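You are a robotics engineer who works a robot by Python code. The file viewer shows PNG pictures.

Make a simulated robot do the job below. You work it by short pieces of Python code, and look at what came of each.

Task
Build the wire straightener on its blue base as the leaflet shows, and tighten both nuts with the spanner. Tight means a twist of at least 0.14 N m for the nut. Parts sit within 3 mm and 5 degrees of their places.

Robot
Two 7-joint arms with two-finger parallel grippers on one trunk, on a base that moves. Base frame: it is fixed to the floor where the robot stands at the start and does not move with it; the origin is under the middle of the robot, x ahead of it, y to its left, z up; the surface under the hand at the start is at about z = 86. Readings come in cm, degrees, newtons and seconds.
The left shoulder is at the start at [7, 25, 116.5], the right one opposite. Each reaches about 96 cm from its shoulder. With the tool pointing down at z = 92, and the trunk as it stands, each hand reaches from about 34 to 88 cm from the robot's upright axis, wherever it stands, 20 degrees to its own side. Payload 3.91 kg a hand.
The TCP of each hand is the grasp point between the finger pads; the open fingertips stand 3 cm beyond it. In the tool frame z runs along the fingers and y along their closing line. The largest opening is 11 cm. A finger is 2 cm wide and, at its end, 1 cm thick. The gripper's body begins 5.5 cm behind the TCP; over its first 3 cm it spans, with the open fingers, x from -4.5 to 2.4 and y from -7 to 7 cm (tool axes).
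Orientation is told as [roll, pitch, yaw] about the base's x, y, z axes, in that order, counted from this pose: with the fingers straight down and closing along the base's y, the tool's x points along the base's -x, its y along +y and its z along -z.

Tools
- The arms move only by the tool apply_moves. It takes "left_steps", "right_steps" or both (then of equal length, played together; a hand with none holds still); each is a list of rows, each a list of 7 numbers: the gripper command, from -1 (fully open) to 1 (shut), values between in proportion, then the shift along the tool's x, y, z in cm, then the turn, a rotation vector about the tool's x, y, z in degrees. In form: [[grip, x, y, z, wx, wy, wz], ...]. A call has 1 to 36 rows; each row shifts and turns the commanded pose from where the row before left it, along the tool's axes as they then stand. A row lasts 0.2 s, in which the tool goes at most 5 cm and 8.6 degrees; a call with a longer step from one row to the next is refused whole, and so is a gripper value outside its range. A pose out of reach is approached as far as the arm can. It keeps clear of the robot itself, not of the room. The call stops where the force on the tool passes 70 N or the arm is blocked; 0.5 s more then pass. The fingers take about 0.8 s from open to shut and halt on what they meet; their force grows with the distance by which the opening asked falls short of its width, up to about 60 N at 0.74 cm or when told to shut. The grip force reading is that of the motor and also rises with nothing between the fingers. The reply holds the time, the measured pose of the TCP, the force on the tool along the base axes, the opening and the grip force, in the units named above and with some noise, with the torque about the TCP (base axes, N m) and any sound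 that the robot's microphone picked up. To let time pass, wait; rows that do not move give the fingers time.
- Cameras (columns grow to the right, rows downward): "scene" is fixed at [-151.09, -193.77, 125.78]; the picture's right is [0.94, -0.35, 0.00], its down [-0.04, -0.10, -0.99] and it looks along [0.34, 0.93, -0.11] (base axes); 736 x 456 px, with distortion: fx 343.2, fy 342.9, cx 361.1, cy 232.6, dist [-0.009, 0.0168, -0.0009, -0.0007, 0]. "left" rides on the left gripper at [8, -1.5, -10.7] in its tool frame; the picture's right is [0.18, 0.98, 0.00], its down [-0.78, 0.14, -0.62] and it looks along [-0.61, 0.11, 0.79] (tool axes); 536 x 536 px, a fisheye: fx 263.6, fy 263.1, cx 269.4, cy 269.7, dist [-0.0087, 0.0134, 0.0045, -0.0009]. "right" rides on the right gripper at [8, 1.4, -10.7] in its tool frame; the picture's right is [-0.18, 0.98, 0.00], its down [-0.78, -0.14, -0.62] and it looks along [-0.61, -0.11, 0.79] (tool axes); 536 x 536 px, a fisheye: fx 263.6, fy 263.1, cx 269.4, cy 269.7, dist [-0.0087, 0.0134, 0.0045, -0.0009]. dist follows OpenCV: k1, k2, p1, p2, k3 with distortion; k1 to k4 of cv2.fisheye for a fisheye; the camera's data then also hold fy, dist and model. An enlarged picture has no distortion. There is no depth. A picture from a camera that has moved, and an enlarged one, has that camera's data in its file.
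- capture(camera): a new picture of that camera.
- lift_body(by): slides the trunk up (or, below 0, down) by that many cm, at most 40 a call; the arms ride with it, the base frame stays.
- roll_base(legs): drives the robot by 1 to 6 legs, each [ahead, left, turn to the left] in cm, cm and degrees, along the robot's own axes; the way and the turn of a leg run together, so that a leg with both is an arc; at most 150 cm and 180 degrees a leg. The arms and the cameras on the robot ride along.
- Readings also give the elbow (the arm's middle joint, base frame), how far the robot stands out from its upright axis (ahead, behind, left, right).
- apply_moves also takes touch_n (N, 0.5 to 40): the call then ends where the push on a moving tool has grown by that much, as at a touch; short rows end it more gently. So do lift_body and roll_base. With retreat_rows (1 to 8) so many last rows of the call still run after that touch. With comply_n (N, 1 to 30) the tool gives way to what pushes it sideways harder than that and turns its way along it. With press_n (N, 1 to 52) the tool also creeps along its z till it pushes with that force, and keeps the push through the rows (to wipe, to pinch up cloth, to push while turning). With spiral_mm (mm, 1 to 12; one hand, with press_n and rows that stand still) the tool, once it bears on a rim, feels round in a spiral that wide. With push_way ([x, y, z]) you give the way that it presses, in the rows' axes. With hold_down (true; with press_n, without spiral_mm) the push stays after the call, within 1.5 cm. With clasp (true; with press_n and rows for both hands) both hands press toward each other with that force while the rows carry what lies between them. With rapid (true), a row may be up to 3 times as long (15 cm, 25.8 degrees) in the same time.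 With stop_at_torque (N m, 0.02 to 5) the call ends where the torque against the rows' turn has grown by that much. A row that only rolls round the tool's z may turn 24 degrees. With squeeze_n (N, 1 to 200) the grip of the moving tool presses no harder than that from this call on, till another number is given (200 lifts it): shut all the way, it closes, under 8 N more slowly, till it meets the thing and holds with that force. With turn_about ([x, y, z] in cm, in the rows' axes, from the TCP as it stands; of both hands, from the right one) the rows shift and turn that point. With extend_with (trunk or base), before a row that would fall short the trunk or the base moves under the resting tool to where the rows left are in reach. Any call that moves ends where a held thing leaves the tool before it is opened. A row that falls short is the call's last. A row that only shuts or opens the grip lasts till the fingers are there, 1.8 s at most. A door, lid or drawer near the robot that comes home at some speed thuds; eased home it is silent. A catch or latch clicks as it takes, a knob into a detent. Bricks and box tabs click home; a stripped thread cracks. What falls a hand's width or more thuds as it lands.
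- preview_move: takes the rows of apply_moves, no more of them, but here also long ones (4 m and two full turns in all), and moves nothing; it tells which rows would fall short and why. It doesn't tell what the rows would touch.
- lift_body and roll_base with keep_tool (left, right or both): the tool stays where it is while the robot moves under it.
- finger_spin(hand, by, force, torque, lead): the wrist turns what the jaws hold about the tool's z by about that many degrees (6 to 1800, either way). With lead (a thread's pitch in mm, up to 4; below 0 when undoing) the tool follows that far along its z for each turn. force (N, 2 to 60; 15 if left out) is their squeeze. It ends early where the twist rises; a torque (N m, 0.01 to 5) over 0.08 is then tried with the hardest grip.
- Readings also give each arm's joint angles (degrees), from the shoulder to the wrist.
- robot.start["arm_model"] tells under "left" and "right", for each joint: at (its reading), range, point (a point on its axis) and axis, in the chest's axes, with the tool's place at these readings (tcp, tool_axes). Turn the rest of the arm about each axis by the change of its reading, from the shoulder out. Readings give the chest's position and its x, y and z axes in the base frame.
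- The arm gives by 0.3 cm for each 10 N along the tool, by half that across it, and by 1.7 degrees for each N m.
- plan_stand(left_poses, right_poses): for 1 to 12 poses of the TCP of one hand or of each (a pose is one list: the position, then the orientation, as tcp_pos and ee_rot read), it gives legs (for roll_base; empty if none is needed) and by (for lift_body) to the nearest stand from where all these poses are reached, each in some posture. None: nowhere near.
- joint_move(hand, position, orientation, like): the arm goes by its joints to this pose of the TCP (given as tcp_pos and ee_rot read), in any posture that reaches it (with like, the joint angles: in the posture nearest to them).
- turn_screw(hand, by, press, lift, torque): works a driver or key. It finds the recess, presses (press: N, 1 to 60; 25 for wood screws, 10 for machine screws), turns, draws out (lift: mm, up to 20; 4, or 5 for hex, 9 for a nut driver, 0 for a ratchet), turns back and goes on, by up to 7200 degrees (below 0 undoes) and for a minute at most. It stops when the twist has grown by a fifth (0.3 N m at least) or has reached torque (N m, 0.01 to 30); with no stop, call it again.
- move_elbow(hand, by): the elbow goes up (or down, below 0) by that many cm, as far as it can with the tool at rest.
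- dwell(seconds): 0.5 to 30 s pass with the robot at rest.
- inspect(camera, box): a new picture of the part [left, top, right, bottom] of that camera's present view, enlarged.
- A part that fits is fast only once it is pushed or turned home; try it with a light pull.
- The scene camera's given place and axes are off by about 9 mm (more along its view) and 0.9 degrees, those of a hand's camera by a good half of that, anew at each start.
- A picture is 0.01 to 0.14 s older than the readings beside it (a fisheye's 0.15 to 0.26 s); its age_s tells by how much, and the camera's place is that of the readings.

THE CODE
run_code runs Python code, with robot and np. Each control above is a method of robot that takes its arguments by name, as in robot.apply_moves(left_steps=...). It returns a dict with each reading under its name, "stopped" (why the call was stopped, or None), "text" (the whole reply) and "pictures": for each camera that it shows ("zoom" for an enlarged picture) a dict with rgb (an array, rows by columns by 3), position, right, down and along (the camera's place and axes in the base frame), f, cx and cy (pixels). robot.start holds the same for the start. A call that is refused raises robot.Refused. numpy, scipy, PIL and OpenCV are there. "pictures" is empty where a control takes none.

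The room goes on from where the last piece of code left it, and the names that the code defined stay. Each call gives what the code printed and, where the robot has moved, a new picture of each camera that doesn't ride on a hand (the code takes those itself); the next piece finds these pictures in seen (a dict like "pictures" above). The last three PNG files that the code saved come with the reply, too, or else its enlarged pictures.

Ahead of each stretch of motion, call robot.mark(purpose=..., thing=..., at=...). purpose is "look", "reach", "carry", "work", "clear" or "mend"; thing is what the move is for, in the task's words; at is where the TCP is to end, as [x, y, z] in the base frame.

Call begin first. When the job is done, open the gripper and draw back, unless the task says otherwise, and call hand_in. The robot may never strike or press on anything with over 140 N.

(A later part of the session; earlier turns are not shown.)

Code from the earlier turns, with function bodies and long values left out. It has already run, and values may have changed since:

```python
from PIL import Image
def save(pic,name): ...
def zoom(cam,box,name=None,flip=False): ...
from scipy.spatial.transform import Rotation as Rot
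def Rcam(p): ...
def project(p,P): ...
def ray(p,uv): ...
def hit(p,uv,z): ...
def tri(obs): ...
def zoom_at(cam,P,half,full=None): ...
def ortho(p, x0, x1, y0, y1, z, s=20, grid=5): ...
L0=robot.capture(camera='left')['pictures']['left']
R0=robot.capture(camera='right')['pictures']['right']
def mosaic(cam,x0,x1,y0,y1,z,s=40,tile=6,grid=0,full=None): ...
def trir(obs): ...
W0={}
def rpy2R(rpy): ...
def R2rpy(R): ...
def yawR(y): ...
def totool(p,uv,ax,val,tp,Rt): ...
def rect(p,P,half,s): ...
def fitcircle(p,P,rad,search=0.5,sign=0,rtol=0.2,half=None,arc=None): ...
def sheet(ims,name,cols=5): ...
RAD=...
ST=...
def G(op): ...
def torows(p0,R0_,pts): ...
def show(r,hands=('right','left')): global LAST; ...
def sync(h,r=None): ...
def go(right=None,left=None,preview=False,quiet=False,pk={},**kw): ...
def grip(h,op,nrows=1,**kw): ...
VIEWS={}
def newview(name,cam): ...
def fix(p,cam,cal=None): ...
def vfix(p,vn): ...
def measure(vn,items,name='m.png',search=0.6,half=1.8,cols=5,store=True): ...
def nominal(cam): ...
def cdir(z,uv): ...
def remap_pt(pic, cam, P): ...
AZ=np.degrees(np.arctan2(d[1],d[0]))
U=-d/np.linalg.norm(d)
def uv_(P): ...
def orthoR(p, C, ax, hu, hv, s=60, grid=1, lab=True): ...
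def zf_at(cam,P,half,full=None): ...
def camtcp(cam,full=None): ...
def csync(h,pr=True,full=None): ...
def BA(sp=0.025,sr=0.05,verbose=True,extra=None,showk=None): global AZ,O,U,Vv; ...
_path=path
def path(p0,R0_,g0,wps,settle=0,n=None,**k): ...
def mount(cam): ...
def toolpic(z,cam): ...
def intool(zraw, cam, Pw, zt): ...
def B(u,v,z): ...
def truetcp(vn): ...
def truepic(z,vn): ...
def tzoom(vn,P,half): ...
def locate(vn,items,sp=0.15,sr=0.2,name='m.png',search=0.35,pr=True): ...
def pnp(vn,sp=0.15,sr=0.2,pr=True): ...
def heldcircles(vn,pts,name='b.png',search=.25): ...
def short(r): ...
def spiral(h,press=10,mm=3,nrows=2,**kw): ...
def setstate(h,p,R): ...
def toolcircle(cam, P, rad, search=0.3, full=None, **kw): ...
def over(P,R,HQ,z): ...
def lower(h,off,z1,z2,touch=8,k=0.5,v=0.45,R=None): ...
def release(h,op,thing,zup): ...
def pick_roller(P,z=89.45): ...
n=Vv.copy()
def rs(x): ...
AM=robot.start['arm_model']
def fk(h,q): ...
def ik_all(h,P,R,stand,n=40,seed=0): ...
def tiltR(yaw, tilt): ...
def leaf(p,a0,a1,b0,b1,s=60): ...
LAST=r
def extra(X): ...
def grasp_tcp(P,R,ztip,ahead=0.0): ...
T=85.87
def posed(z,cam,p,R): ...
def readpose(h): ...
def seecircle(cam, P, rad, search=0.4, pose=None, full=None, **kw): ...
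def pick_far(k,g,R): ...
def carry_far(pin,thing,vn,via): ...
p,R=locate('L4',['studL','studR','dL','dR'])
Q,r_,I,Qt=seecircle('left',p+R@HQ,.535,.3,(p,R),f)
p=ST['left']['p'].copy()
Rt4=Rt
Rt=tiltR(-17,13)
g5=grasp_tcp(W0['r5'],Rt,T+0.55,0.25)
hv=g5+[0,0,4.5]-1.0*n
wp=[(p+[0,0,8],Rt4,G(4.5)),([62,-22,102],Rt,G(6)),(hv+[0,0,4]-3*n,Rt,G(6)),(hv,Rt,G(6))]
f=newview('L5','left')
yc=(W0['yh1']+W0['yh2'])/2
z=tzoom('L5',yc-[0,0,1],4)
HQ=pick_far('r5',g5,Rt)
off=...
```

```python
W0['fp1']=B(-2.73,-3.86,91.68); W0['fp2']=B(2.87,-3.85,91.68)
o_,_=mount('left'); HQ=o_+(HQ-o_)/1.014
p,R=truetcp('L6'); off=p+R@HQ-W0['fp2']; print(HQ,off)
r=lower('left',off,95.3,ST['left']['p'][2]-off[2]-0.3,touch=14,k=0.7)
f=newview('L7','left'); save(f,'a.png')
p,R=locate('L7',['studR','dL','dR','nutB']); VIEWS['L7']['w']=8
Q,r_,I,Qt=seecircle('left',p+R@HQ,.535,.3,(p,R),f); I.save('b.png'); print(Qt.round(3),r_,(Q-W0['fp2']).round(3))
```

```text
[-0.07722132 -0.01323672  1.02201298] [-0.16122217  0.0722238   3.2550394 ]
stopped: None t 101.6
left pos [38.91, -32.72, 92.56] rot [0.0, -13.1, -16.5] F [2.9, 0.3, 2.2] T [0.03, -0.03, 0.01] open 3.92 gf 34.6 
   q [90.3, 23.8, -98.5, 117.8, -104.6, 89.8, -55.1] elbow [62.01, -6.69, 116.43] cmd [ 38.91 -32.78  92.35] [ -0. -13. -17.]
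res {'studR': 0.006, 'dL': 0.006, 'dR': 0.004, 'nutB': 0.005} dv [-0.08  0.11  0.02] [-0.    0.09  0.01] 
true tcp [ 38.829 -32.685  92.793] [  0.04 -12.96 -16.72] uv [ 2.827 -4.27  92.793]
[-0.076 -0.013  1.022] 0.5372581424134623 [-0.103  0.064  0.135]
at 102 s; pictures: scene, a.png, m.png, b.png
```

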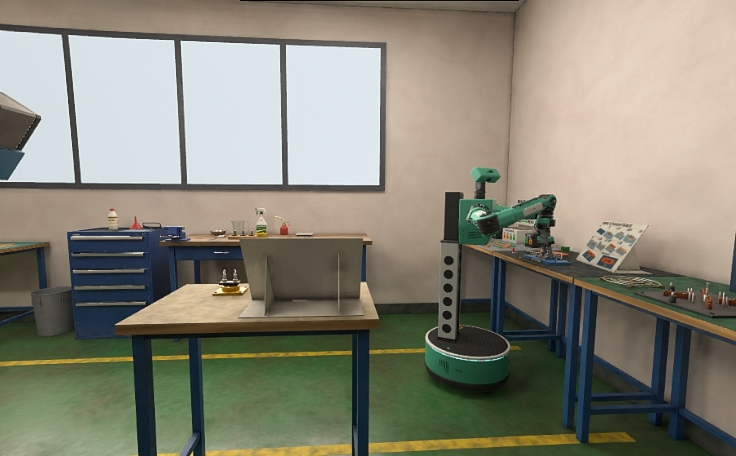

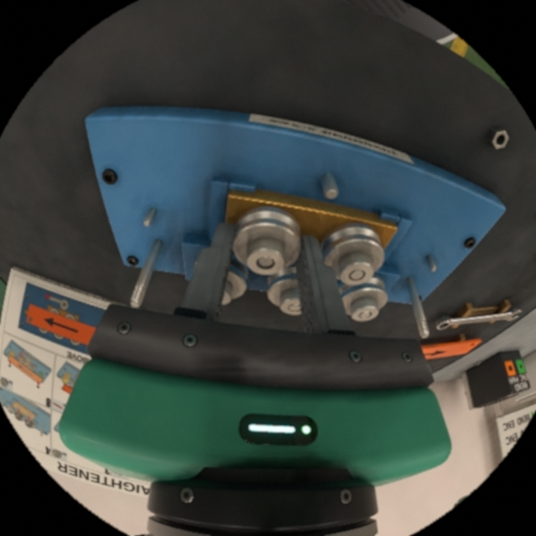

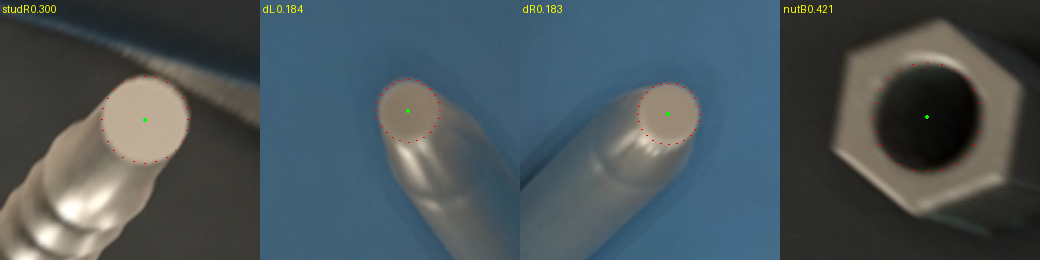

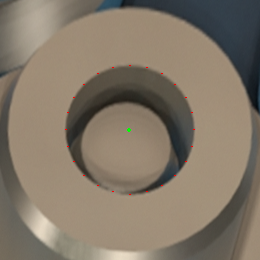

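```python
VIEWS['L7']['obs']={}
release('left',4.5,'fifth roller',100)
kn,e=trir([remap_pt(L0,'left',[78-717/25,11-124/25,88]),remap_pt(R0,'right',[78-698/25,11-41/25,88])]); lh=W0['lever hole']
laz=np.degrees(np.arctan2(*(kn-lh)[[1,0]]))+5.3; print(kn,e,lh,laz,np.linalg.norm((kn-lh)[:2]))
def dirz(a): return np.array([np.cos(np.radians(a)),np.sin(np.radians(a)),0])
gl=lh+2.7*dirz(laz)+0.45*dirz(laz-90); gl[2]=T+3.2
gc=(W0['gh1']+W0['gh2'])/2; gaz=np.degrees(np.arctan2(*(W0['gh1']-W0['gh2'])[[1,0]])); print(gc,gaz)
Rg=yawR(gaz-90); p=ST['left']['p'].copy()
wl=[(p+[0,0,8],Rt,G(4.5)),([62,-20,104],tiltR(5,5),G(7.5)),([gc[0]-4,gc[1]+1,101],Rg,G(7.5)),([gc[0]-1.5,gc[1]+.4,97],Rg,G(7.5))]
wr=[([18,-45,107],yawR(-30),G(4.5)),([36,-15,105],yawR(25),G(3.5)),([gl[0],gl[1],99],yawR(laz),G(3)),([gl[0],gl[1],94.5],yawR(laz),G(3))]
go(left=wl,right=wr,preview=True)
gp=B(-10.8,-1.62,0)
go(left=wl+[([gc[0],gc[1],91],Rg),([gc[0]-2,gc[1],100],Rg),([65,-12,104],yawR(-40)),([gp[0],gp[1],104],yawR(-107)),([gp[0],gp[1],93],yawR(-107))],preview=True)
lp=B(2.7,-8.2,0)
go(left=wl,right=wr+[(gl,yawR(laz)),(gl+[0,0,10],yawR(laz)),([40,-15,101],yawR(-25)),([lp[0],lp[1],100],yawR(-107)),([lp[0],lp[1],91],yawR(-107))],preview=True)
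```

```text
stopped: None t 103.6
left pos [38.88, -32.74, 92.54] rot [0.3, -12.9, -16.7] F [0.7, 0.4, 0.1] T [-0.01, -0.03, 0.01] open 4.49 gf 0.0 
   q [90.3, 23.8, -98.5, 117.7, -104.4, 89.9, -55.2] elbow [62.01, -6.69, 116.43] cmd [ 38.91 -32.78  92.35] [ -0. -13. -17.]
[48.72935312  5.87737553 89.04274031] 0.020364314204730123 [44.94349706  0.75940937 86.91213384] 58.80896898225738 6.3660257447877475
[90.49741013 -4.68972654 89.7243985 ] 120.18268280166922
23 rows; right hand would fall short: row 19, 20, 21, 22 (row 19: joint 2 at its end (1 is at the shoulder); short by 0.8 cm and 1.0 degrees; no clear posture reaches the last pose from here; it does with the base 0.0 cm ahead and 10.0 to the left and the trunk moved by 15.0; it does with the tool turned by [26.0, -16.0, 0.0] degrees about the base axes; with extend_with the robot looks for a place from which the rows are in reach)
45 rows; every row is in reach
51 rows; right hand would fall short: row 10, 11, 12, 13, 14, 15, 16 (row 10: joint 2 at its end (1 is at the shoulder); short by 2.2 cm and 3.0 degrees; the last pose is in reach with the trunk moved by 25.0 cm; with extend_with the robot looks for a place from which the rows are in reach)
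at 104 s; pictures: scene
```

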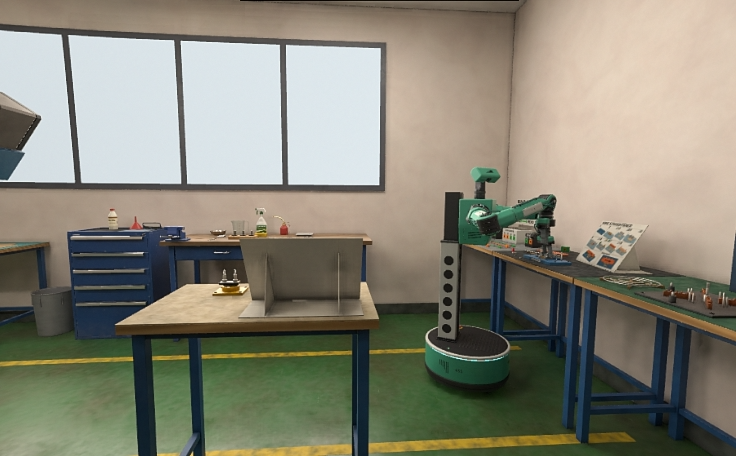

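```python
yc=(W0['yh1']+W0['yh2'])/2; yaz=np.degrees(np.arctan2(*(W0['yh1']-W0['yh2'])[[1,0]])); print(yc,yaz)
for dz in(8,15,22):
    stand=(2.97,-1.5,-46.6,117.05+dz); print('--- trunk',dz)
    for nm,h,P,R in [('lever','left',gl,yawR(laz)),('lever up','left',gl+[0,0,8],yawR(laz)),('lever2','left',gl,yawR(laz-180)),('leverP','left',[lp[0],lp[1],91.2],yawR(-107)),('leverP2','left',[lp[0],lp[1],91.2],yawR(73)),
        ('yellow','left',[yc[0]-.4,yc[1]+.4,91],tiltR(yaz-90,12)),('nutA','left',[39.9,-5.7,89],yawR(-17)),('nutA R','right',[39.9,-5.7,89],yawR(-17)),('lever R','right',gl,yawR(laz))]:
        s=ik_all(h,P,R,stand,24); print(nm,len(s),[(round(a),q.astype(int).tolist(),e.astype(int).tolist()) for a,q,e in s[:2]])
```

```text
[ 83.72632244 -34.28761751  89.84595783] 46.82432153625647
--- trunk 8
lever 10 [(1, [-24, 35, 8, 143, -141, 114, -50], [35, 35, 94]), (1, [104, -20, 146, 143, 128, 51, 155], [42, -25, 132])]
lever up 0 []
lever2 9 [(1, [44, 86, -83, 143, 55, -70, -11], [57, 36, 122]), (1, [49, 86, -89, 143, -125, 70, 169], [57, 36, 122])]
leverP 6 [(21, [68, 24, -90, 113, -112, 90, -151], [60, -4, 111]), (19, [102, 13, -128, 113, -92, 54, -144], [58, -12, 132])]
leverP2 10 [(27, [95, 17, -120, 113, 83, -62, -144], [60, -10, 128]), (25, [83, 22, -106, 113, 76, -76, -147], [61, -7, 120])]
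yellow 17 [(37, [65, 31, -60, 53, 59, -78, 20], [62, 1, 111]), (26, [90, 31, -121, 53, 104, -55, 24], [64, -1, 124])]
nutA 5 [(0, [-4, 40, -26, 144, -143, 115, -98], [44, 28, 94]), (0, [17, 57, -52, 144, 48, -99, 100], [55, 28, 104])]
nutA R 4 [(7, [52, -16, -90, 93, -127, 102, -104], [19, -36, 102]), (6, [44, -17, -85, 93, -134, 107, -109], [17, -34, 98])]
lever R 0 []
--- trunk 15
lever 12 [(8, [-28, 25, 7, 136, -153, 107, -61], [28, 34, 99]), (6, [-27, 20, 9, 136, -156, 109, -66], [26, 32, 98])]
lever up 0 []
lever2 8 [(8, [43, 80, -93, 136, 46, -64, -8], [58, 33, 125]), (3, [-25, 13, 13, 136, 18, -112, -74], [23, 28, 96])]
leverP 4 [(17, [60, 24, -91, 108, -120, 87, -155], [58, -3, 113]), (15, [95, 10, -132, 108, -99, 50, -141], [57, -14, 134])]
leverP2 7 [(27, [85, 17, -120, 108, 75, -62, -145], [60, -10, 128]), (27, [83, 18, -117, 108, 73, -65, -145], [60, -9, 126])]
yellow 17 [(44, [62, 28, -63, 46, 60, -70, 18], [61, 0, 116]), (29, [50, 6, 9, 46, -2, -84, -7], [51, -9, 108])]
nutA 10 [(8, [76, 55, -128, 136, 45, -65, 125], [65, 16, 125]), (8, [13, 57, -57, 136, 39, -90, 97], [54, 29, 109])]
nutA R 6 [(8, [37, -15, -86, 87, -143, 102, -115], [14, -32, 102]), (8, [51, -15, -98, 87, -127, 92, -105], [19, -36, 108])]
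lever R 0 []
--- trunk 22
lever 15 [(6, [-29, 24, 3, 127, -158, 96, -63], [26, 34, 106]), (3, [-16, -20, 32, 127, -8, -102, 68], [11, 9, 102])]
lever up 9 [(7, [-27, 26, 7, 137, -152, 108, -60], [29, 34, 106]), (4, [-26, 21, 10, 137, -156, 111, -65], [26, 32, 105])]
lever2 9 [(17, [-23, 56, -21, 127, 36, -78, -32], [45, 39, 117]), (17, [42, 74, -100, 127, 39, -58, -5], [59, 31, 129])]
leverP 15 [(18, [34, 19, -68, 101, 38, -97, 7], [49, 3, 108]), (12, [87, 8, -135, 101, -104, 47, -141], [56, -15, 136])]
leverP2 15 [(25, [75, 17, -119, 101, 68, -62, -147], [59, -9, 128]), (20, [82, 13, -127, 101, 72, -55, -144], [58, -12, 132])]
yellow 14 [(31, [60, 23, -65, 33, 62, -62, 12], [58, -4, 121]), (28, [51, 5, 14, 33, -7, -72, -9], [51, -10, 116])]
nutA 11 [(17, [-5, 46, -42, 127, 29, -89, 83], [46, 31, 110]), (17, [10, 54, -61, 127, 33, -82, 95], [52, 29, 115])]
nutA R 6 [(9, [32, -14, -87, 80, -148, 94, -120], [12, -30, 107]), (8, [28, -15, -83, 79, -153, 97, -124], [11, -28, 106])]
lever R 0 []
at 104 s; pictures: none, as the robot has not moved
```

```python
yp=B(10.8,-1.62,0); cp=B(0,-1.62,0)
for hd in(-24,-29):
    stand=(2.97,-1.3,hd,117.05); print('--- heading',hd)
    for nm,h,P,R in [('lever','right',gl,yawR(laz)),('lever up','right',gl+[0,0,10],yawR(laz)),('leverP','right',[lp[0],lp[1],91.2],yawR(-107)),('leverP up','right',[lp[0],lp[1],100],yawR(-107)),
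        ('nutA','right',[39.9,-5.7,89],yawR(0)),('nutB','right',[33.4,-16.3,89],yawR(-17)),('studL','right',[46.9,-20.9,96],yawR(0)),('studR','right',[40.6,-41.6,96],yawR(-17)),('spanner','right',[58.5,-4,90],yawR(90)),
        ('green','left',[gc[0],gc[1],91],yawR(30)),('greenP','left',[gp[0],gp[1],98],yawR(-107)),('yellowP','left',[yp[0],yp[1],98],tiltR(73,12)),('cover','left',[69.5,-10.5,90],yawR(-93)),('coverP','left',[cp[0],cp[1],97],yawR(73))]:
        s=ik_all(h,P,R,stand,20); print(nm,len(s),[(round(a),q.astype(int).tolist(),e.astype(int).tolist()) for a,q,e in s[:2]])
```

```text
--- heading -24
lever 4 [(4, [107, -19, -118, 91, -71, 57, -162], [38, -27, 127]), (2, [55, -14, -74, 91, -126, 112, -170], [33, -29, 96])]
lever up 4 [(7, [116, -16, -110, 93, -63, 64, -165], [35, -29, 133]), (0, [67, -16, -70, 93, -113, 115, -164], [36, -29, 103])]
leverP 7 [(7, [122, 27, -140, 129, -85, 47, -10], [21, -55, 135]), (5, [75, 44, -86, 129, 78, -92, 167], [15, -63, 110])]
leverP up 7 [(14, [120, 38, -120, 130, -78, 67, -15], [15, -60, 133]), (1, [65, 38, -59, 130, 84, -114, 168], [17, -60, 104])]
nutA 6 [(13, [66, 2, -85, 111, -111, 102, -99], [33, -41, 101]), (0, [52, 0, -74, 111, -123, 115, -106], [29, -38, 93])]
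nutB 7 [(0, [51, 18, -71, 129, -119, 115, -89], [22, -48, 93]), (0, [141, -23, -147, 129, -36, 9, -112], [28, -21, 144])]
studL 7 [(15, [77, 20, -79, 108, -100, 100, -117], [28, -52, 109]), (14, [126, 5, -133, 108, -58, 47, -128], [29, -42, 139])]
studR 8 [(10, [124, 39, -137, 116, -74, 58, -125], [14, -60, 134]), (2, [-52, 145, 37, 116, 110, -53, 53], [15, -58, 137])]
spanner 2 [(5, [107, -18, -125, 73, -58, 59, 143], [38, -29, 127]), (2, [54, -17, -58, 73, 41, -113, -45], [33, -28, 96])]
green 15 [(28, [82, 20, -82, 30, 82, -87, 64], [59, 14, 112]), (20, [75, 16, -47, 30, 49, -95, 60], [58, 13, 108])]
greenP 2 [(0, [130, 3, -134, 110, -53, 46, 172], [48, 7, 142]), (0, [66, 14, -64, 110, 73, -115, 4], [56, 12, 102])]
yellowP 4 [(5, [86, -18, -86, 67, -95, 105, 1], [48, -9, 115]), (3, [104, -20, -109, 67, -68, 87, -1], [46, -10, 126])]
cover 2 [(15, [66, 32, -65, 87, 69, -100, -21], [57, 24, 103]), (0, [51, 21, -39, 87, 47, -115, -31], [52, 19, 95])]
coverP 4 [(24, [107, 1, -110, 95, -73, 70, 6], [54, 2, 128]), (2, [67, 0, -68, 95, -112, 113, 3], [52, 2, 102])]
--- heading -29
lever 3 [(0, [105, -23, -115, 87, -73, 61, -165], [36, -28, 126]), (0, [57, -18, -77, 87, -125, 109, -172], [31, -29, 97])]
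lever up 4 [(6, [86, -17, -86, 89, -94, 95, -162], [36, -33, 115]), (3, [116, -20, -108, 89, -63, 65, -169], [34, -29, 133])]
leverP 7 [(8, [73, 37, -83, 125, 77, -95, 164], [13, -61, 108]), (8, [123, 19, -139, 125, -80, 44, -14], [20, -52, 137])]
leverP up 7 [(18, [117, 33, -116, 126, -77, 69, -17], [14, -59, 132]), (3, [69, 33, -63, 126, 83, -112, 165], [15, -60, 106])]
nutA 7 [(15, [68, -2, -87, 108, -110, 100, -101], [31, -41, 103]), (1, [53, -4, -76, 108, -123, 114, -109], [27, -38, 94])]
nutB 5 [(0, [51, 13, -73, 125, -119, 115, -92], [21, -48, 93]), (0, [51, 13, -73, 125, -119, 115, -92], [21, -48, 93])]
studL 7 [(16, [124, 0, -131, 104, -56, 48, -131], [27, -41, 139]), (15, [77, 14, -80, 104, -100, 100, -120], [27, -51, 109])]
studR 7 [(11, [122, 31, -136, 112, -71, 56, -128], [14, -58, 135]), (0, [57, 35, -51, 112, -110, 115, -129], [12, -59, 100])]
spanner 2 [(0, [54, -23, -58, 68, 37, -112, -50], [31, -26, 97]), (0, [105, -23, -123, 68, -59, 62, 140], [36, -28, 126])]
green 15 [(26, [79, 31, -76, 42, 78, -89, 69], [61, 17, 111]), (17, [70, 27, -48, 42, 54, -98, 65], [59, 15, 106])]
greenP 4 [(1, [107, 23, -109, 115, -80, 73, -171], [59, 12, 128]), (0, [134, 5, -140, 115, -50, 41, 172], [48, 5, 144])]
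yellowP 4 [(10, [102, -13, -106, 72, -72, 88, 3], [49, -10, 125]), (6, [82, -12, -82, 72, -99, 109, 5], [50, -10, 112])]
cover 3 [(18, [66, 40, -67, 92, 72, -97, -17], [58, 25, 105]), (0, [48, 28, -37, 92, 51, -115, -28], [54, 20, 94])]
coverP 6 [(28, [112, 5, -115, 100, -70, 65, 8], [54, 1, 131]), (9, [132, -10, -138, 100, -37, 43, -12], [43, -4, 142])]
at 104 s; pictures: none, as the robot has not moved
```

```python
def follow(h,q,poses,stand,verbose=True):
    x,y,hd,zc=stand; Rb=Rot.from_euler('z',hd,degrees=True).as_matrix(); rg=np.array(AM[h]['range']); mid=rg.mean(1); hw=(rg[:,1]-rg[:,0])/2
    q=np.array(q,float); p_,R_,_,_=fk(h,q); p0=Rb@p_+[x,y,zc]; R0_=Rb@R_
    for nm,P,R in poses:
        worst=99;err=0
        for P1,R1,_ in _path(p0,R0_,0,[(P,R)],v=2,w=5,ease=0):
            Pc=Rb.T@(P1-[x,y,zc]); Rc=Rb.T@R1
            for it in range(8):
                p_,R_,pts,axs=fk(h,q); e=np.r_[Pc-p_,20*Rot.from_matrix(Rc@R_.T).as_rotvec()]
                J=np.vstack([np.cross(axs,p_-pts).T,20*axs.T]); Jp=J.T@np.linalg.inv(J@J.T+1*np.eye(6))
                m1=q-rg[:,0]+3; m2=rg[:,1]-q+3; gr=np.clip(200/m1**2-200/m2**2,-1,1)*(it<5)
                q=np.clip(q+np.degrees(Jp@e)+(np.eye(7)-Jp@J)@gr,rg[:,0],rg[:,1])
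            worst=min(worst,np.minimum(q-rg[:,0],rg[:,1]-q).min()); err=max(err,np.linalg.norm(e))
        p0,R0_=np.array(P,float),R
        if verbose: print('%-9s'%nm,'margin %4.0f err %.2f'%(worst,err),q.round().astype(int).tolist(),(Rb@pts[3]+[x,y,zc]).round().astype(int).tolist())
    return q
Ryl=tiltR(yaz-90,10)
for dz in(16,20):
    print('trunk',dz)
    follow('left',LAST['left_joint angles'],[('via',[44,-12,102],yawR(25)),('hover',gl+[0,0,5],yawR(laz)),('lever',gl,yawR(laz)),('up',gl+[0,0,5],yawR(laz)),('via',[40,-14,99],yawR(-25)),('over',[lp[0],lp[1],98],yawR(-107)),('place',[lp[0],lp[1],91.2],yawR(-107)),('up',[lp[0],lp[1],100],yawR(-107)),
      ('via',[62,-18,103],yawR(-35)),('green',[gc[0],gc[1],97],yawR(30)),('green',[gc[0],gc[1],91],yawR(30)),('via',[62,-14,103],yawR(-35)),('greenP',[gp[0],gp[1],101],yawR(-107)),('greenP',[gp[0],gp[1],93],yawR(-107)),
      ('via',[62,-20,104],yawR(-70)),('yellow',[yc[0]-2,yc[1]+2,97],Ryl),('yellow',[yc[0],yc[1],91],Ryl),('via',[62,-22,104],tiltR(10,10)),('yellowP',[yp[0],yp[1],101],tiltR(73,10)),('yellowP',[yp[0],yp[1],93],tiltR(73,10)),
      ('via',[50,-25,104],yawR(0)),('cover',[69.5,-10.5,90],yawR(-93)),('via',[55,-20,103],yawR(-10)),('coverP',[cp[0],cp[1],96],yawR(73))],(2.97,-1.5,-46.6,117.05+dz))
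```

```text
trunk 16
via       margin    6 err 0.00 [80, 58, -104, 138, -110, 79, -26] [65, 18, 129]
hover     margin    3 err 0.00 [65, 83, -110, 140, -130, 66, -8] [59, 34, 129]
lever     margin    6 err 0.00 [59, 78, -112, 135, -136, 61, -5] [60, 32, 127]
up        margin    4 err 0.00 [63, 83, -108, 140, -130, 66, -8] [58, 34, 129]
via       margin    3 err 0.00 [75, 50, -105, 136, -116, 80, -68] [65, 12, 125]
over      margin    9 err 0.00 [82, 22, -107, 112, -105, 74, -147] [61, -7, 127]
place     margin   24 err 0.00 [77, 20, -111, 107, -111, 70, -148] [60, -8, 124]
up        margin   25 err 0.00 [84, 22, -107, 113, -102, 75, -147] [61, -7, 129]
via       margin   28 err 0.00 [87, 59, -104, 110, -97, 76, -117] [65, 18, 131]
green     margin   36 err 0.00 [78, 60, -99, 60, -85, 70, -104] [65, 19, 128]
green     margin   47 err 0.00 [72, 57, -99, 54, -84, 65, -107] [65, 17, 126]
via       margin   30 err 0.00 [83, 65, -99, 114, -99, 77, -118] [64, 22, 130]
greenP    margin   12 err 0.00 [82, 47, -104, 125, -106, 77, -160] [66, 9, 129]
greenP    margin   12 err 0.00 [76, 44, -110, 119, -114, 70, -159] [65, 8, 125]
via       margin   14 err 0.00 [87, 56, -102, 108, -96, 77, -151] [66, 16, 131]
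yellow    margin   19 err 0.00 [79, 36, -98, 57, -94, 64, -153] [64, 2, 126]
yellow    margin    9 err 0.00 [73, 27, -96, 39, -92, 60, -163] [62, -3, 122]
via       margin   19 err 0.00 [85, 52, -100, 109, -106, 82, -64] [66, 13, 131]
yellowP   margin   24 err 0.00 [79, 12, -96, 88, -97, 91, 17] [57, -13, 126]
yellowP   margin   26 err 0.00 [74, 10, -101, 83, -102, 84, 15] [56, -13, 122]
via       margin   28 err 0.00 [87, 44, -103, 116, -98, 78, -61] [66, 8, 131]
cover     margin    0 err 5.58 [85, 61, -121, 97, -98, 55, -172] [65, 20, 130]
via       margin    0 err 3.22 [91, 53, -110, 117, -98, 73, -79] [66, 14, 133]
coverP    margin   28 err 0.00 [77, 30, -103, 108, -107, 75, 22] [63, -2, 125]
trunk 20
via       margin    9 err 0.00 [75, 57, -106, 135, -116, 76, -26] [65, 17, 131]
hover     margin    7 err 0.00 [59, 79, -111, 136, -135, 62, -5] [59, 32, 132]
lever     margin   10 err 0.00 [54, 75, -112, 129, -139, 58, -3] [60, 30, 129]
up        margin    8 err 0.00 [58, 79, -109, 136, -135, 62, -6] [59, 32, 132]
via       margin    7 err 0.00 [71, 49, -107, 133, -121, 77, -69] [65, 12, 128]
over      margin   12 err 0.00 [80, 21, -111, 109, -108, 71, -147] [61, -8, 130]
place     margin   24 err 0.00 [74, 19, -114, 103, -113, 66, -148] [59, -8, 126]
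up        margin   24 err 0.00 [81, 21, -110, 111, -106, 72, -147] [61, -8, 131]
via       margin   28 err 0.00 [83, 58, -105, 108, -100, 72, -116] [65, 17, 134]
green     margin   38 err 0.00 [74, 58, -99, 56, -85, 67, -106] [65, 18, 130]
green     margin   47 err 0.00 [68, 53, -98, 49, -82, 62, -109] [64, 15, 127]
via       margin   32 err 0.00 [79, 64, -100, 112, -102, 73, -118] [64, 21, 133]
greenP    margin   13 err 0.00 [79, 46, -107, 122, -110, 74, -159] [65, 9, 131]
greenP    margin   13 err 0.00 [73, 42, -112, 115, -117, 67, -159] [65, 7, 127]
via       margin   14 err 0.00 [84, 55, -104, 106, -99, 73, -151] [66, 15, 134]
yellow    margin   17 err 0.00 [76, 34, -98, 53, -94, 61, -155] [64, 1, 128]
yellow    margin    5 err 0.00 [70, 23, -96, 30, -90, 57, -167] [60, -5, 124]
via       margin   16 err 0.00 [82, 51, -101, 107, -110, 79, -64] [66, 12, 133]
yellowP   margin   25 err 0.00 [75, 11, -96, 86, -102, 90, 16] [56, -13, 126]
yellowP   margin   27 err 0.00 [69, 9, -100, 79, -106, 83, 13] [55, -13, 123]
via       margin   30 err 0.00 [83, 44, -104, 114, -102, 75, -61] [65, 7, 133]
cover     margin    0 err 5.50 [82, 58, -124, 93, -98, 50, -172] [65, 18, 133]
via       margin    0 err 3.08 [88, 52, -112, 114, -101, 70, -79] [66, 13, 135]
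coverP    margin   30 err 0.00 [72, 29, -103, 105, -111, 74, 20] [62, -1, 126]
at 104 s; pictures: none, as the robot has not moved
```

```python
p=ST['left']['p']; robot.mark(purpose='reach',thing='lever with the red knob',at=[float(x) for x in gl])
r=robot.lift_body(by=18); 
for h in('left','right'): sync(h,r)
show(r); print(r['chest position'])
wl=[([43,-14,103],yawR(25),G(3.5)),(gl+[-.3,-1,7],yawR(laz),G(3)),(gl+[0,0,4.0],yawR(laz),G(3))]
go(left=wl+[(gl,yawR(laz)),(gl+[0,0,5],yawR(laz)),([40,-14,99],yawR(-25)),([lp[0],lp[1],98],yawR(-107)),([lp[0],lp[1],91.2],yawR(-107))],preview=True)
```

```text
stopped: None t 106.2
right pos [3.85, -60.29, 124.16] rot [0.4, -0.2, -63.5] F [0.1, 0.1, 0.1] T [0.02, 0.01, 0.03] open 4.55 gf 0.0 
   q [68.2, 76.6, -50.2, 123.5, 96.0, -107.7, 62.9] elbow [-31.52, -57.6, 131.67] cmd [  3.85 -60.29 124.16] [  0.4  -0.2 -63.5]
left pos [38.91, -32.74, 110.68] rot [0.3, -12.9, -16.7] F [-0.3, 0.3, 0.0] T [-0.02, 0.01, -0.02] open 4.49 gf 0.0 
   q [90.2, 23.9, -98.4, 117.7, -104.5, 90.0, -55.3] elbow [61.95, -6.68, 134.44] cmd [ 38.91 -32.74 110.68] [  0.3 -12.9 -16.7]
[2.9, -1.64, 134.31]
40 rows; every row is in reach
at 106 s; pictures: scene
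```

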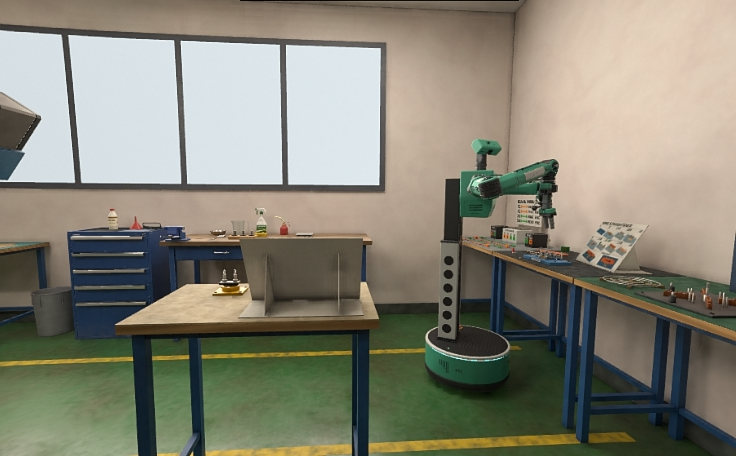

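```python
go(left=wl,pk=dict(v=3.8,blend=4,ease=3,settle=2))
f=newview('L8','left'); save(f,'a.png'); VIEWS['L8']['w']=3
m=measure('L8',['lever hole','nutA'],search=0.4)
p,R=pnp('L8')
z=tzoom('L8',lh+2.8*dirz(laz),5.2); orthoR(z,[lh[0]+3*dirz(laz)[0],lh[1]+3*dirz(laz)[1],86.5],dirz(laz),5.5,2.5,100,0.5).save('b.png')
zoom('scene',[488,232,528,256],'c.png')
```

```text
stopped: None t 109.8
left pos [46.85, 2.81, 92.75] rot [-0.1, 0.1, 58.9] F [0.4, 0.0, 0.1] T [-0.01, 0.02, -0.04] open 2.99 gf 0.2 
   q [59.7, 81.5, -109.0, 137.6, -133.0, 62.9, -6.7] elbow [58.74, 33.52, 129.58] cmd [46.73  2.84 93.07] [ 0.   0.  58.8]
lever hole [44.985  0.634 86.912] d [ 0.04 -0.13] r 0.437
nutA [39.853 -5.886 86.472] d [ 0.02 -0.13] r 0.436
res {'lever hole': 0.004, 'nutA': 0.003} dv [-0.03  0.12 -0.04] [0.06 0.01 0.04] 
true tcp [46.83   2.859 92.738] [-0.08  0.25 58.88] uv [-33.511  -6.904  92.738]
at 110 s; pictures: scene, m.png, b.png, c.png
```

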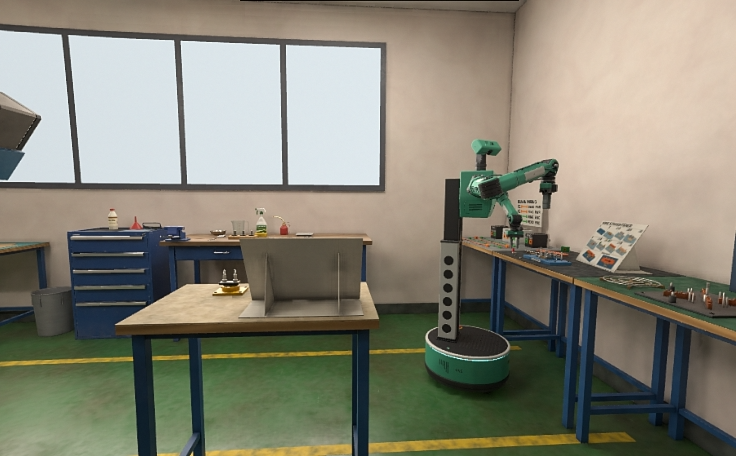

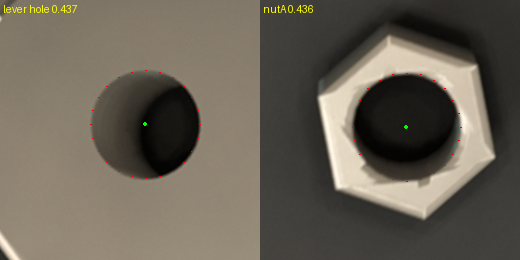

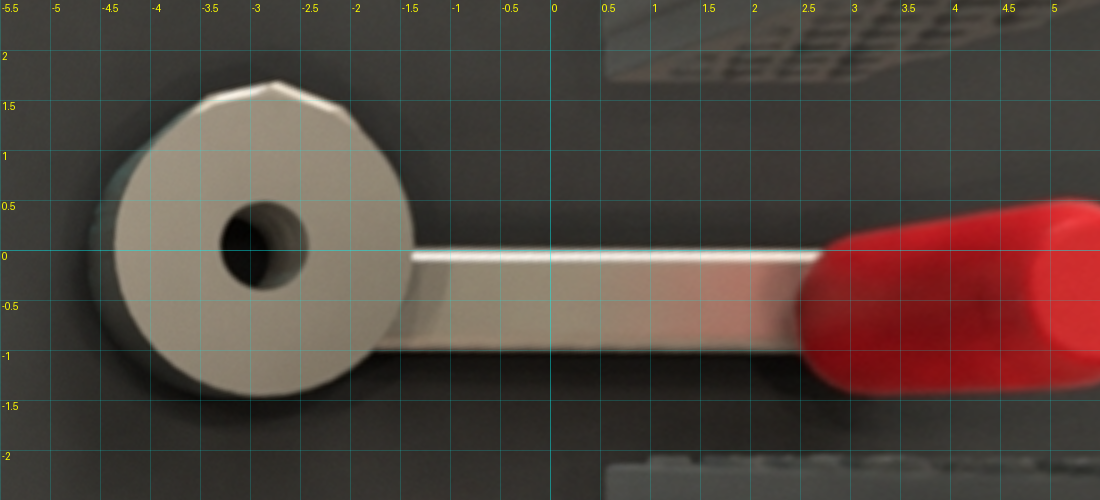

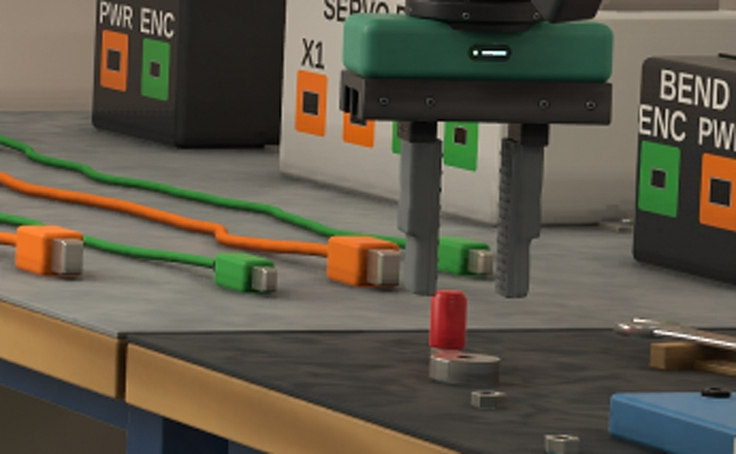

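```python
g=lh+2.75*dirz(laz)+0.5*dirz(laz-90); g[2]=89.28
go(left=[(g,yawR(laz),G(2.2))],pk=dict(v=1.6,settle=1))
Q,r_,I,Qt=seecircle('left',lh,.435,.5); print(Q.round(3),r_,Qt.round(3)); I.save('b.png')
save(robot.capture(camera='left')['pictures']['left'],'a.png')
zoom('scene',[498,235,528,253],'c.png')
```

```text
stopped: None t 111.7
left pos [46.91, 2.74, 89.11] rot [0.1, 0.1, 58.7] F [0.0, -0.3, 0.6] T [-0.04, -0.02, -0.02] open 2.19 gf 0.0 
   q [59.2, 77.5, -113.6, 132.8, -136.8, 59.0, -4.1] elbow [59.49, 31.08, 128.17] cmd [46.8   2.85 89.28] [ 0.   0.  58.8]
[45.069  0.697 86.912] 0.4357711210437439 [2.699 0.508 2.203]
at 112 s; pictures: scene, b.png, a.png, c.png
```

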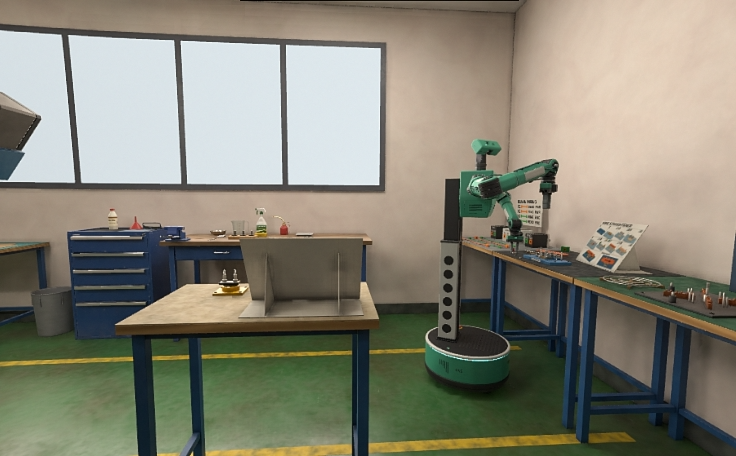

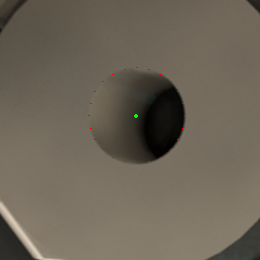

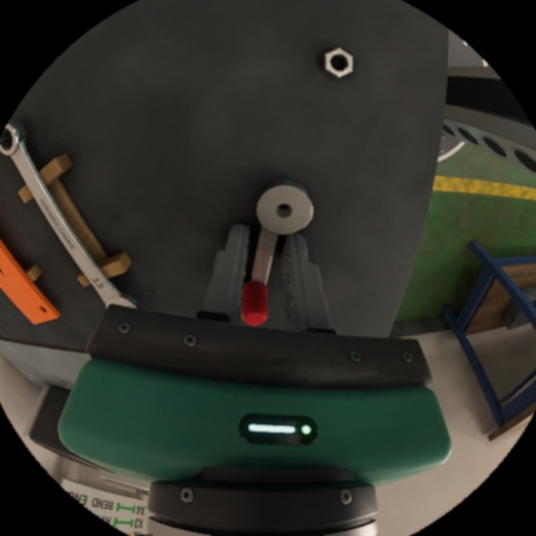

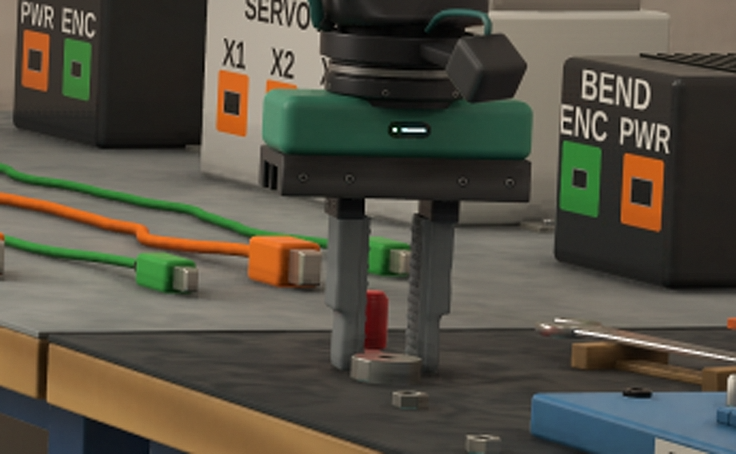

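```python
grip('left',None,squeeze_n=50)
Q,r_,I,HQ=seecircle('left',lh,.435,.5); print(Q.round(3),r_,HQ.round(3))
Rl=yawR(AZ-180)
t=W0['cam']+[0,0,1.65]-Rl@HQ; p=ST['left']['p'].copy(); print(t)
if abs(LAST['left_opening']-1.0)<.25:
    robot.mark(purpose='carry',thing='lever with the red knob',at=[float(t[0]),float(t[1]),91.2])
    go(left=[(p+[0,0,5.5],yawR(laz)),([39.5,-13,98.5],yawR(-25)),(t+[0,0,5],Rl),(t,Rl)],pk=dict(v=3.5,w=8,blend=2.5,ease=3,settle=2))
    f=newview('L9','left'); save(f,'a.png')
    p,R=locate('L9',['dL','studL','nutB'])
    Q,r_,I,Qt=seecircle('left',p+R@HQ,.435,.3,(p,R),f); I.save('b.png'); print(Qt.round(3),r_)
    off=Q-W0['cam']; print('bore offset',off.round(3),'read-cmd',(LAST['left_tcp_pos']-ST['left']['p']).round(3))
```

```text
stopped: None t 112.8
left pos [46.8, 2.77, 89.03] rot [-0.1, 0.1, 58.8] F [0.7, -0.8, 1.3] T [0.06, -0.02, 0.01] open 0.88 gf 50.0 
   q [59.0, 77.6, -113.6, 133.1, -137.4, 59.1, -3.7] elbow [59.49, 31.08, 128.17] cmd [46.8   2.85 89.28] [ 0.   0.  58.8]
[45.002  0.665 86.912] 0.4352920301723805 [2.729 0.451 2.122]
[ 35.11641062 -31.45400678  93.31859313]
stopped: None t 118.7
left pos [35.0, -31.65, 93.14] rot [0.0, -0.1, -106.4] F [0.9, 0.8, -0.3] T [0.03, -0.02, 0.01] open 0.88 gf 49.4 
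   q [80.9, 19.7, -114.6, 108.5, -108.6, 67.0, -145.2] elbow [60.32, -8.71, 126.97] cmd [ 35.12 -31.45  93.32] [   0.     0.  -106.8]
res {'dL': 0.011, 'studL': 0.007, 'nutB': 0.007} dv [0.   0.01 0.06] [ 0.05  0.04 -0.06] 
true tcp [ 35.014 -31.592  93.209] [ 9.0000e-02 -1.0000e-01 -1.0663e+02] uv [ 2.885 -8.238 93.209]
[2.734 0.443 2.122] 0.4389111480387631
bore offset [-0.115 -0.13   1.536] read-cmd [-0.116 -0.196 -0.179]
at 119 s; pictures: scene, a.png, m.png, b.png
```

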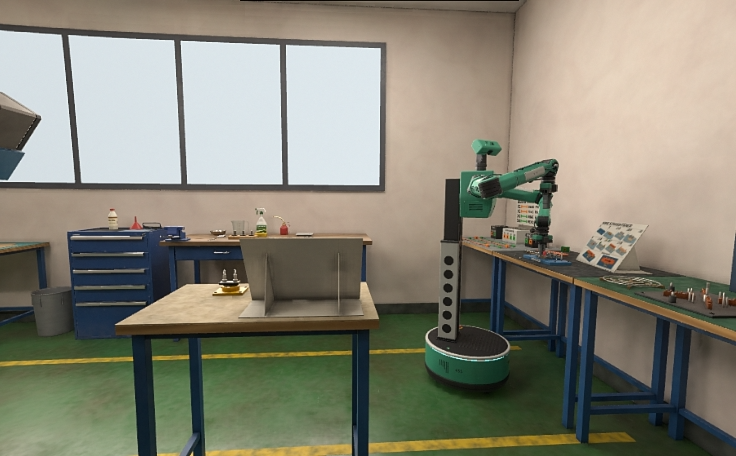

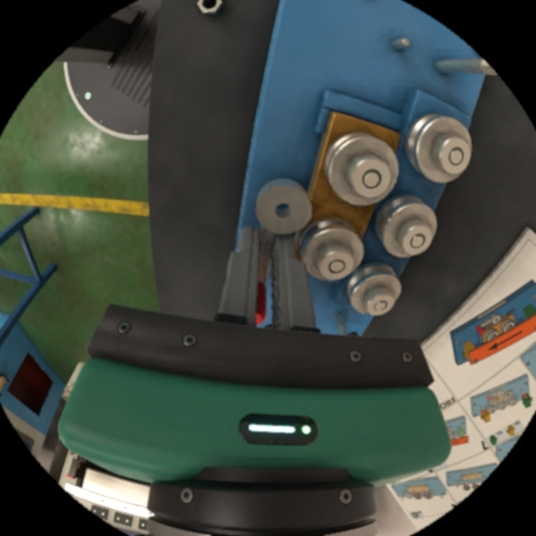

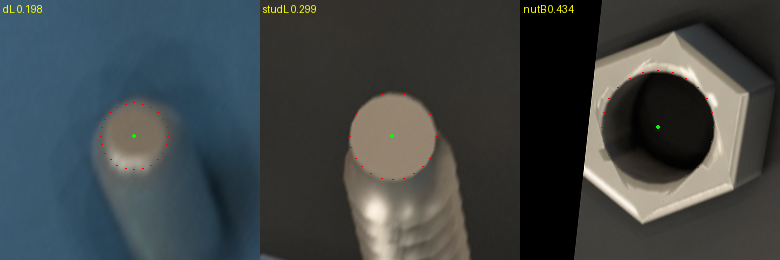

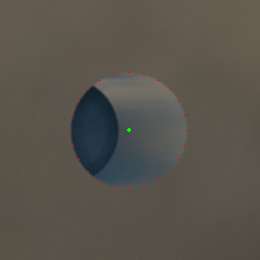

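```python
for k in('p1','p2','p3'): W0['b'+k]=W0[k]+[0,0,0.02]; RAD['b'+k]=.535
measure('L9',[('bp1',dict(rtol=.04)),('bp2',dict(rtol=.04)),('bp3',dict(rtol=.04))],search=.25)
p,R=pnp('L9'); off=p+R@Qt-W0['cam']; print(off)
for k in('bp1','bp2','bp3'): VIEWS['L9']['obs'].pop(k)
```

```text
bp1 [ 45.788 -25.959  91.703] d [-0.1   0.05] r 0.531
bp2 [ 44.212 -31.29   91.704] d [-0.05  0.08] r 0.531
bp3 [ 42.598 -36.62   91.698] d [-0.04  0.12] r 0.533
res {'dL': 0.005, 'studL': 0.032, 'nutB': 0.015, 'bp1': 0.028, 'bp2': 0.009, 'bp3': 0.008} dv [-0.01  0.01  0.1 ] [-0.03  0.01 -0.05] 
true tcp [ 35.008 -31.602  93.259] [   0.13   -0.17 -106.63] uv [ 2.897 -8.24  93.259]
[-0.12033775 -0.14383481  1.5831806 ]
at 119 s; pictures: m.png
```

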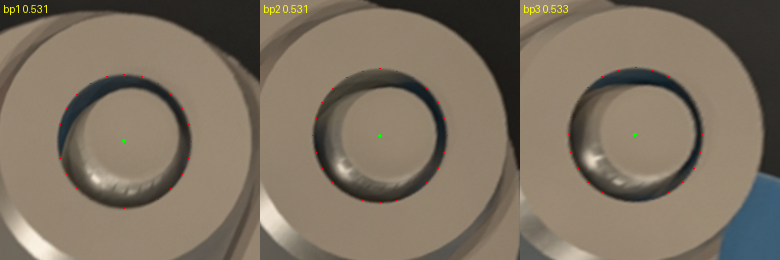

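```python
ST['left']['p']=ST['left']['p']+[0,-0.1,-0.22]
r=lower('left',off,92.7,90.85,touch=9,k=0.6,v=0.35)
f=newview('L10','left'); save(f,'a.png')
p,R=readpose('left')
Q,r_,I,Qt=seecircle('left',p+R@HQ,.435,.3,(p,R),f); I.save('b.png'); print(Qt.round(3),r_,(Q-W0['cam']).round(3))
```

```text
stopped: stopped in row 7 (left hand): the force on the tool changed by as much as was asked; the commanded pose now lies on the row's line, as far along as the tool got t 120.5
left pos [35.02, -31.62, 92.11] rot [-0.1, -0.1, -106.4] F [-0.1, 0.6, -1.0] T [0.04, 0.04, 0.06] open 0.89 gf 49.6 
   q [79.9, 19.5, -115.1, 107.5, -109.4, 66.3, -145.4] elbow [59.73, -8.46, 126.54] cmd [ 35.02 -31.62  92.11] [-1.000e-01 -1.000e-01 -1.064e+02]
[2.634 0.438 2.122] 0.4392360614686223 [-0.16  -0.246  0.436]
at 121 s; pictures: scene, a.png, b.png
```

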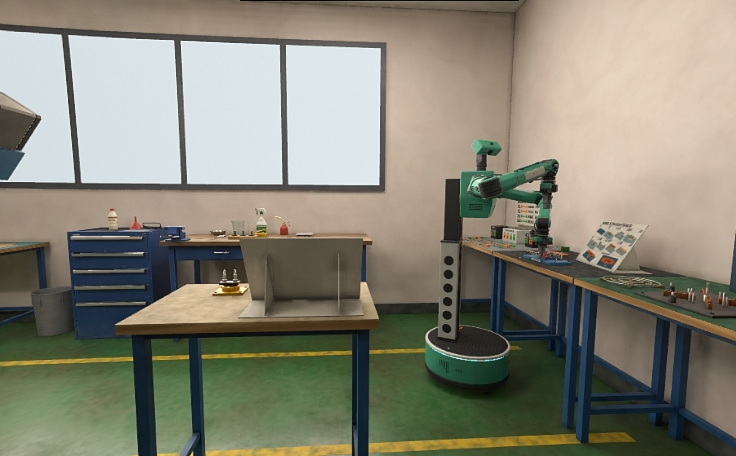

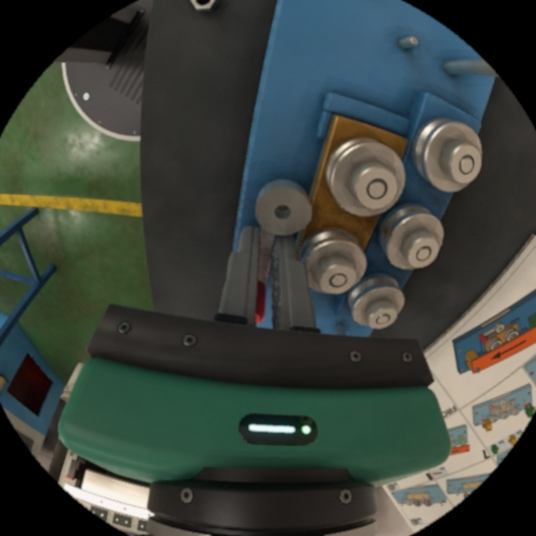

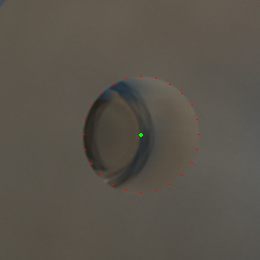

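```python
p,R=locate('L10',['dL',('bp1',dict(rtol=.04)),('bp2',dict(rtol=.04)),('bp3',dict(rtol=.04))])
for k in('bp1','bp2','bp3'): VIEWS['L10']['obs'].pop(k)
HQ2=np.array([2.695,0.443,1.99])
Q,r_,I,Qt=seecircle('left',p+R@HQ2,.435,.3,(p,R),f); print(Qt.round(3),r_,(Q-W0['cam']).round(3))
z=tzoom('L10',Q,2.2); orthoR(z,Q,U,2.2,2.2,160,0.5).save('b.png')
zoom('scene',[528,240,558,262],'c.png')
```

```text
res {'dL': 0.005, 'bp1': 0.015, 'bp2': 0.008, 'bp3': 0.005} dv [-0.    0.01 -0.02] [ 0.11 -0.02 -0.03] 
true tcp [ 35.165 -31.544  92.1  ] [ 6.0000e-02 -3.0000e-02 -1.0645e+02] uv [ 2.796 -8.107 92.1  ]
[2.696 0.418 1.99 ] 0.4346261266956763 [-0.007 -0.105  0.562]
at 121 s; pictures: m.png, b.png, c.png
```

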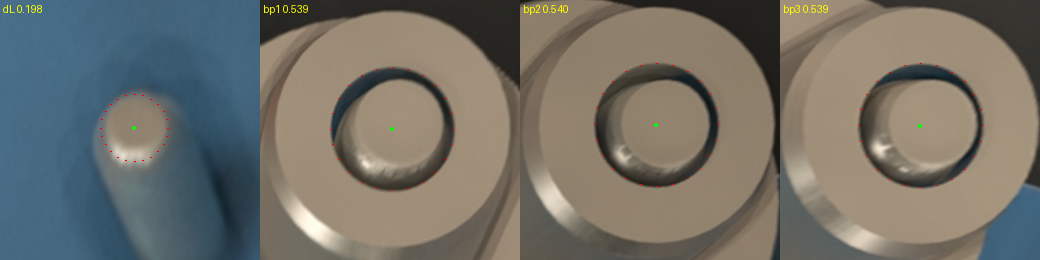

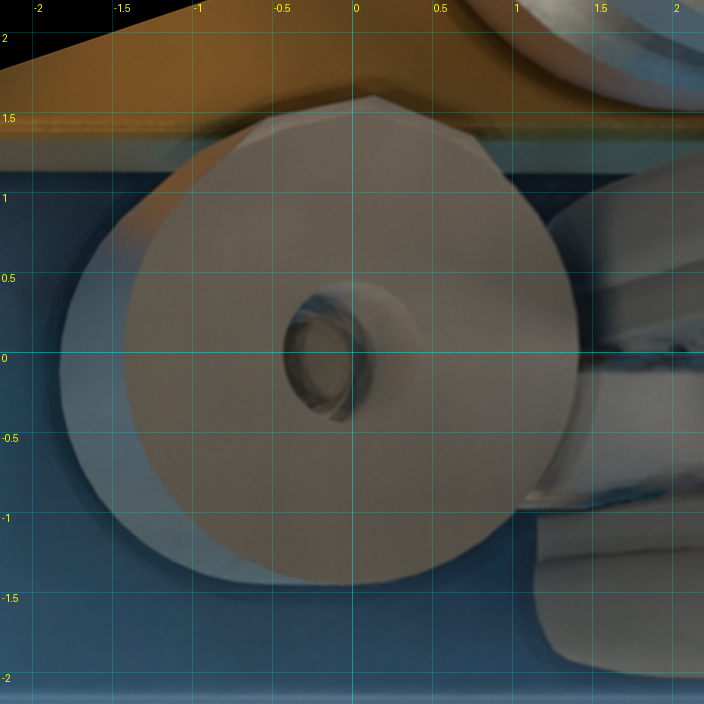

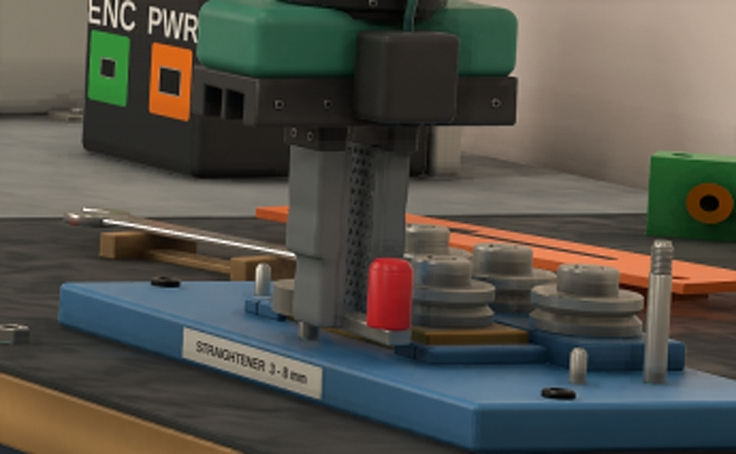

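```python
ims=[(k,Image.fromarray(VIEWS[k]['full']['rgb'][170:335,235:325]).resize((450,825),Image.BICUBIC)) for k in('L9','L10')]
sheet(ims,'a.png')
z=tzoom('L10',B(-2.5,-6.3,89.1),3.2); orthoR(z,B(-2.5,-6.5,89.15),U,4,2.5,130,0.5).save('b.png')
W0['bf1']=W0['fp1']+[0,0,.02]; W0['bf2']=W0['fp2']+[0,0,.02]
for k in('bf1','bf2'):
    z=tzoom('L10',W0[k],1.5); Qk,rk,I=fitcircle(z,W0[k],.535,.3,rtol=.04); print(k,uv_(Qk).round(3),rk)
print(uv_(W0['cam']),LAST['text'].split('\n')[9:11])
```

```text
bf1 [-2.802 -3.904 91.7  ] 0.5361943637496059
bf2 [ 2.847 -3.964 91.7  ] 0.5355645784664486
[-4.63456777e-03 -7.72813883e+00  8.95467461e+01] ['right_tcp_pos: [3.75, -60.23, 124.23]', 'right_ee_rot: [0.4, -0.3, -63.5]']
at 121 s; pictures: a.png, b.png
```

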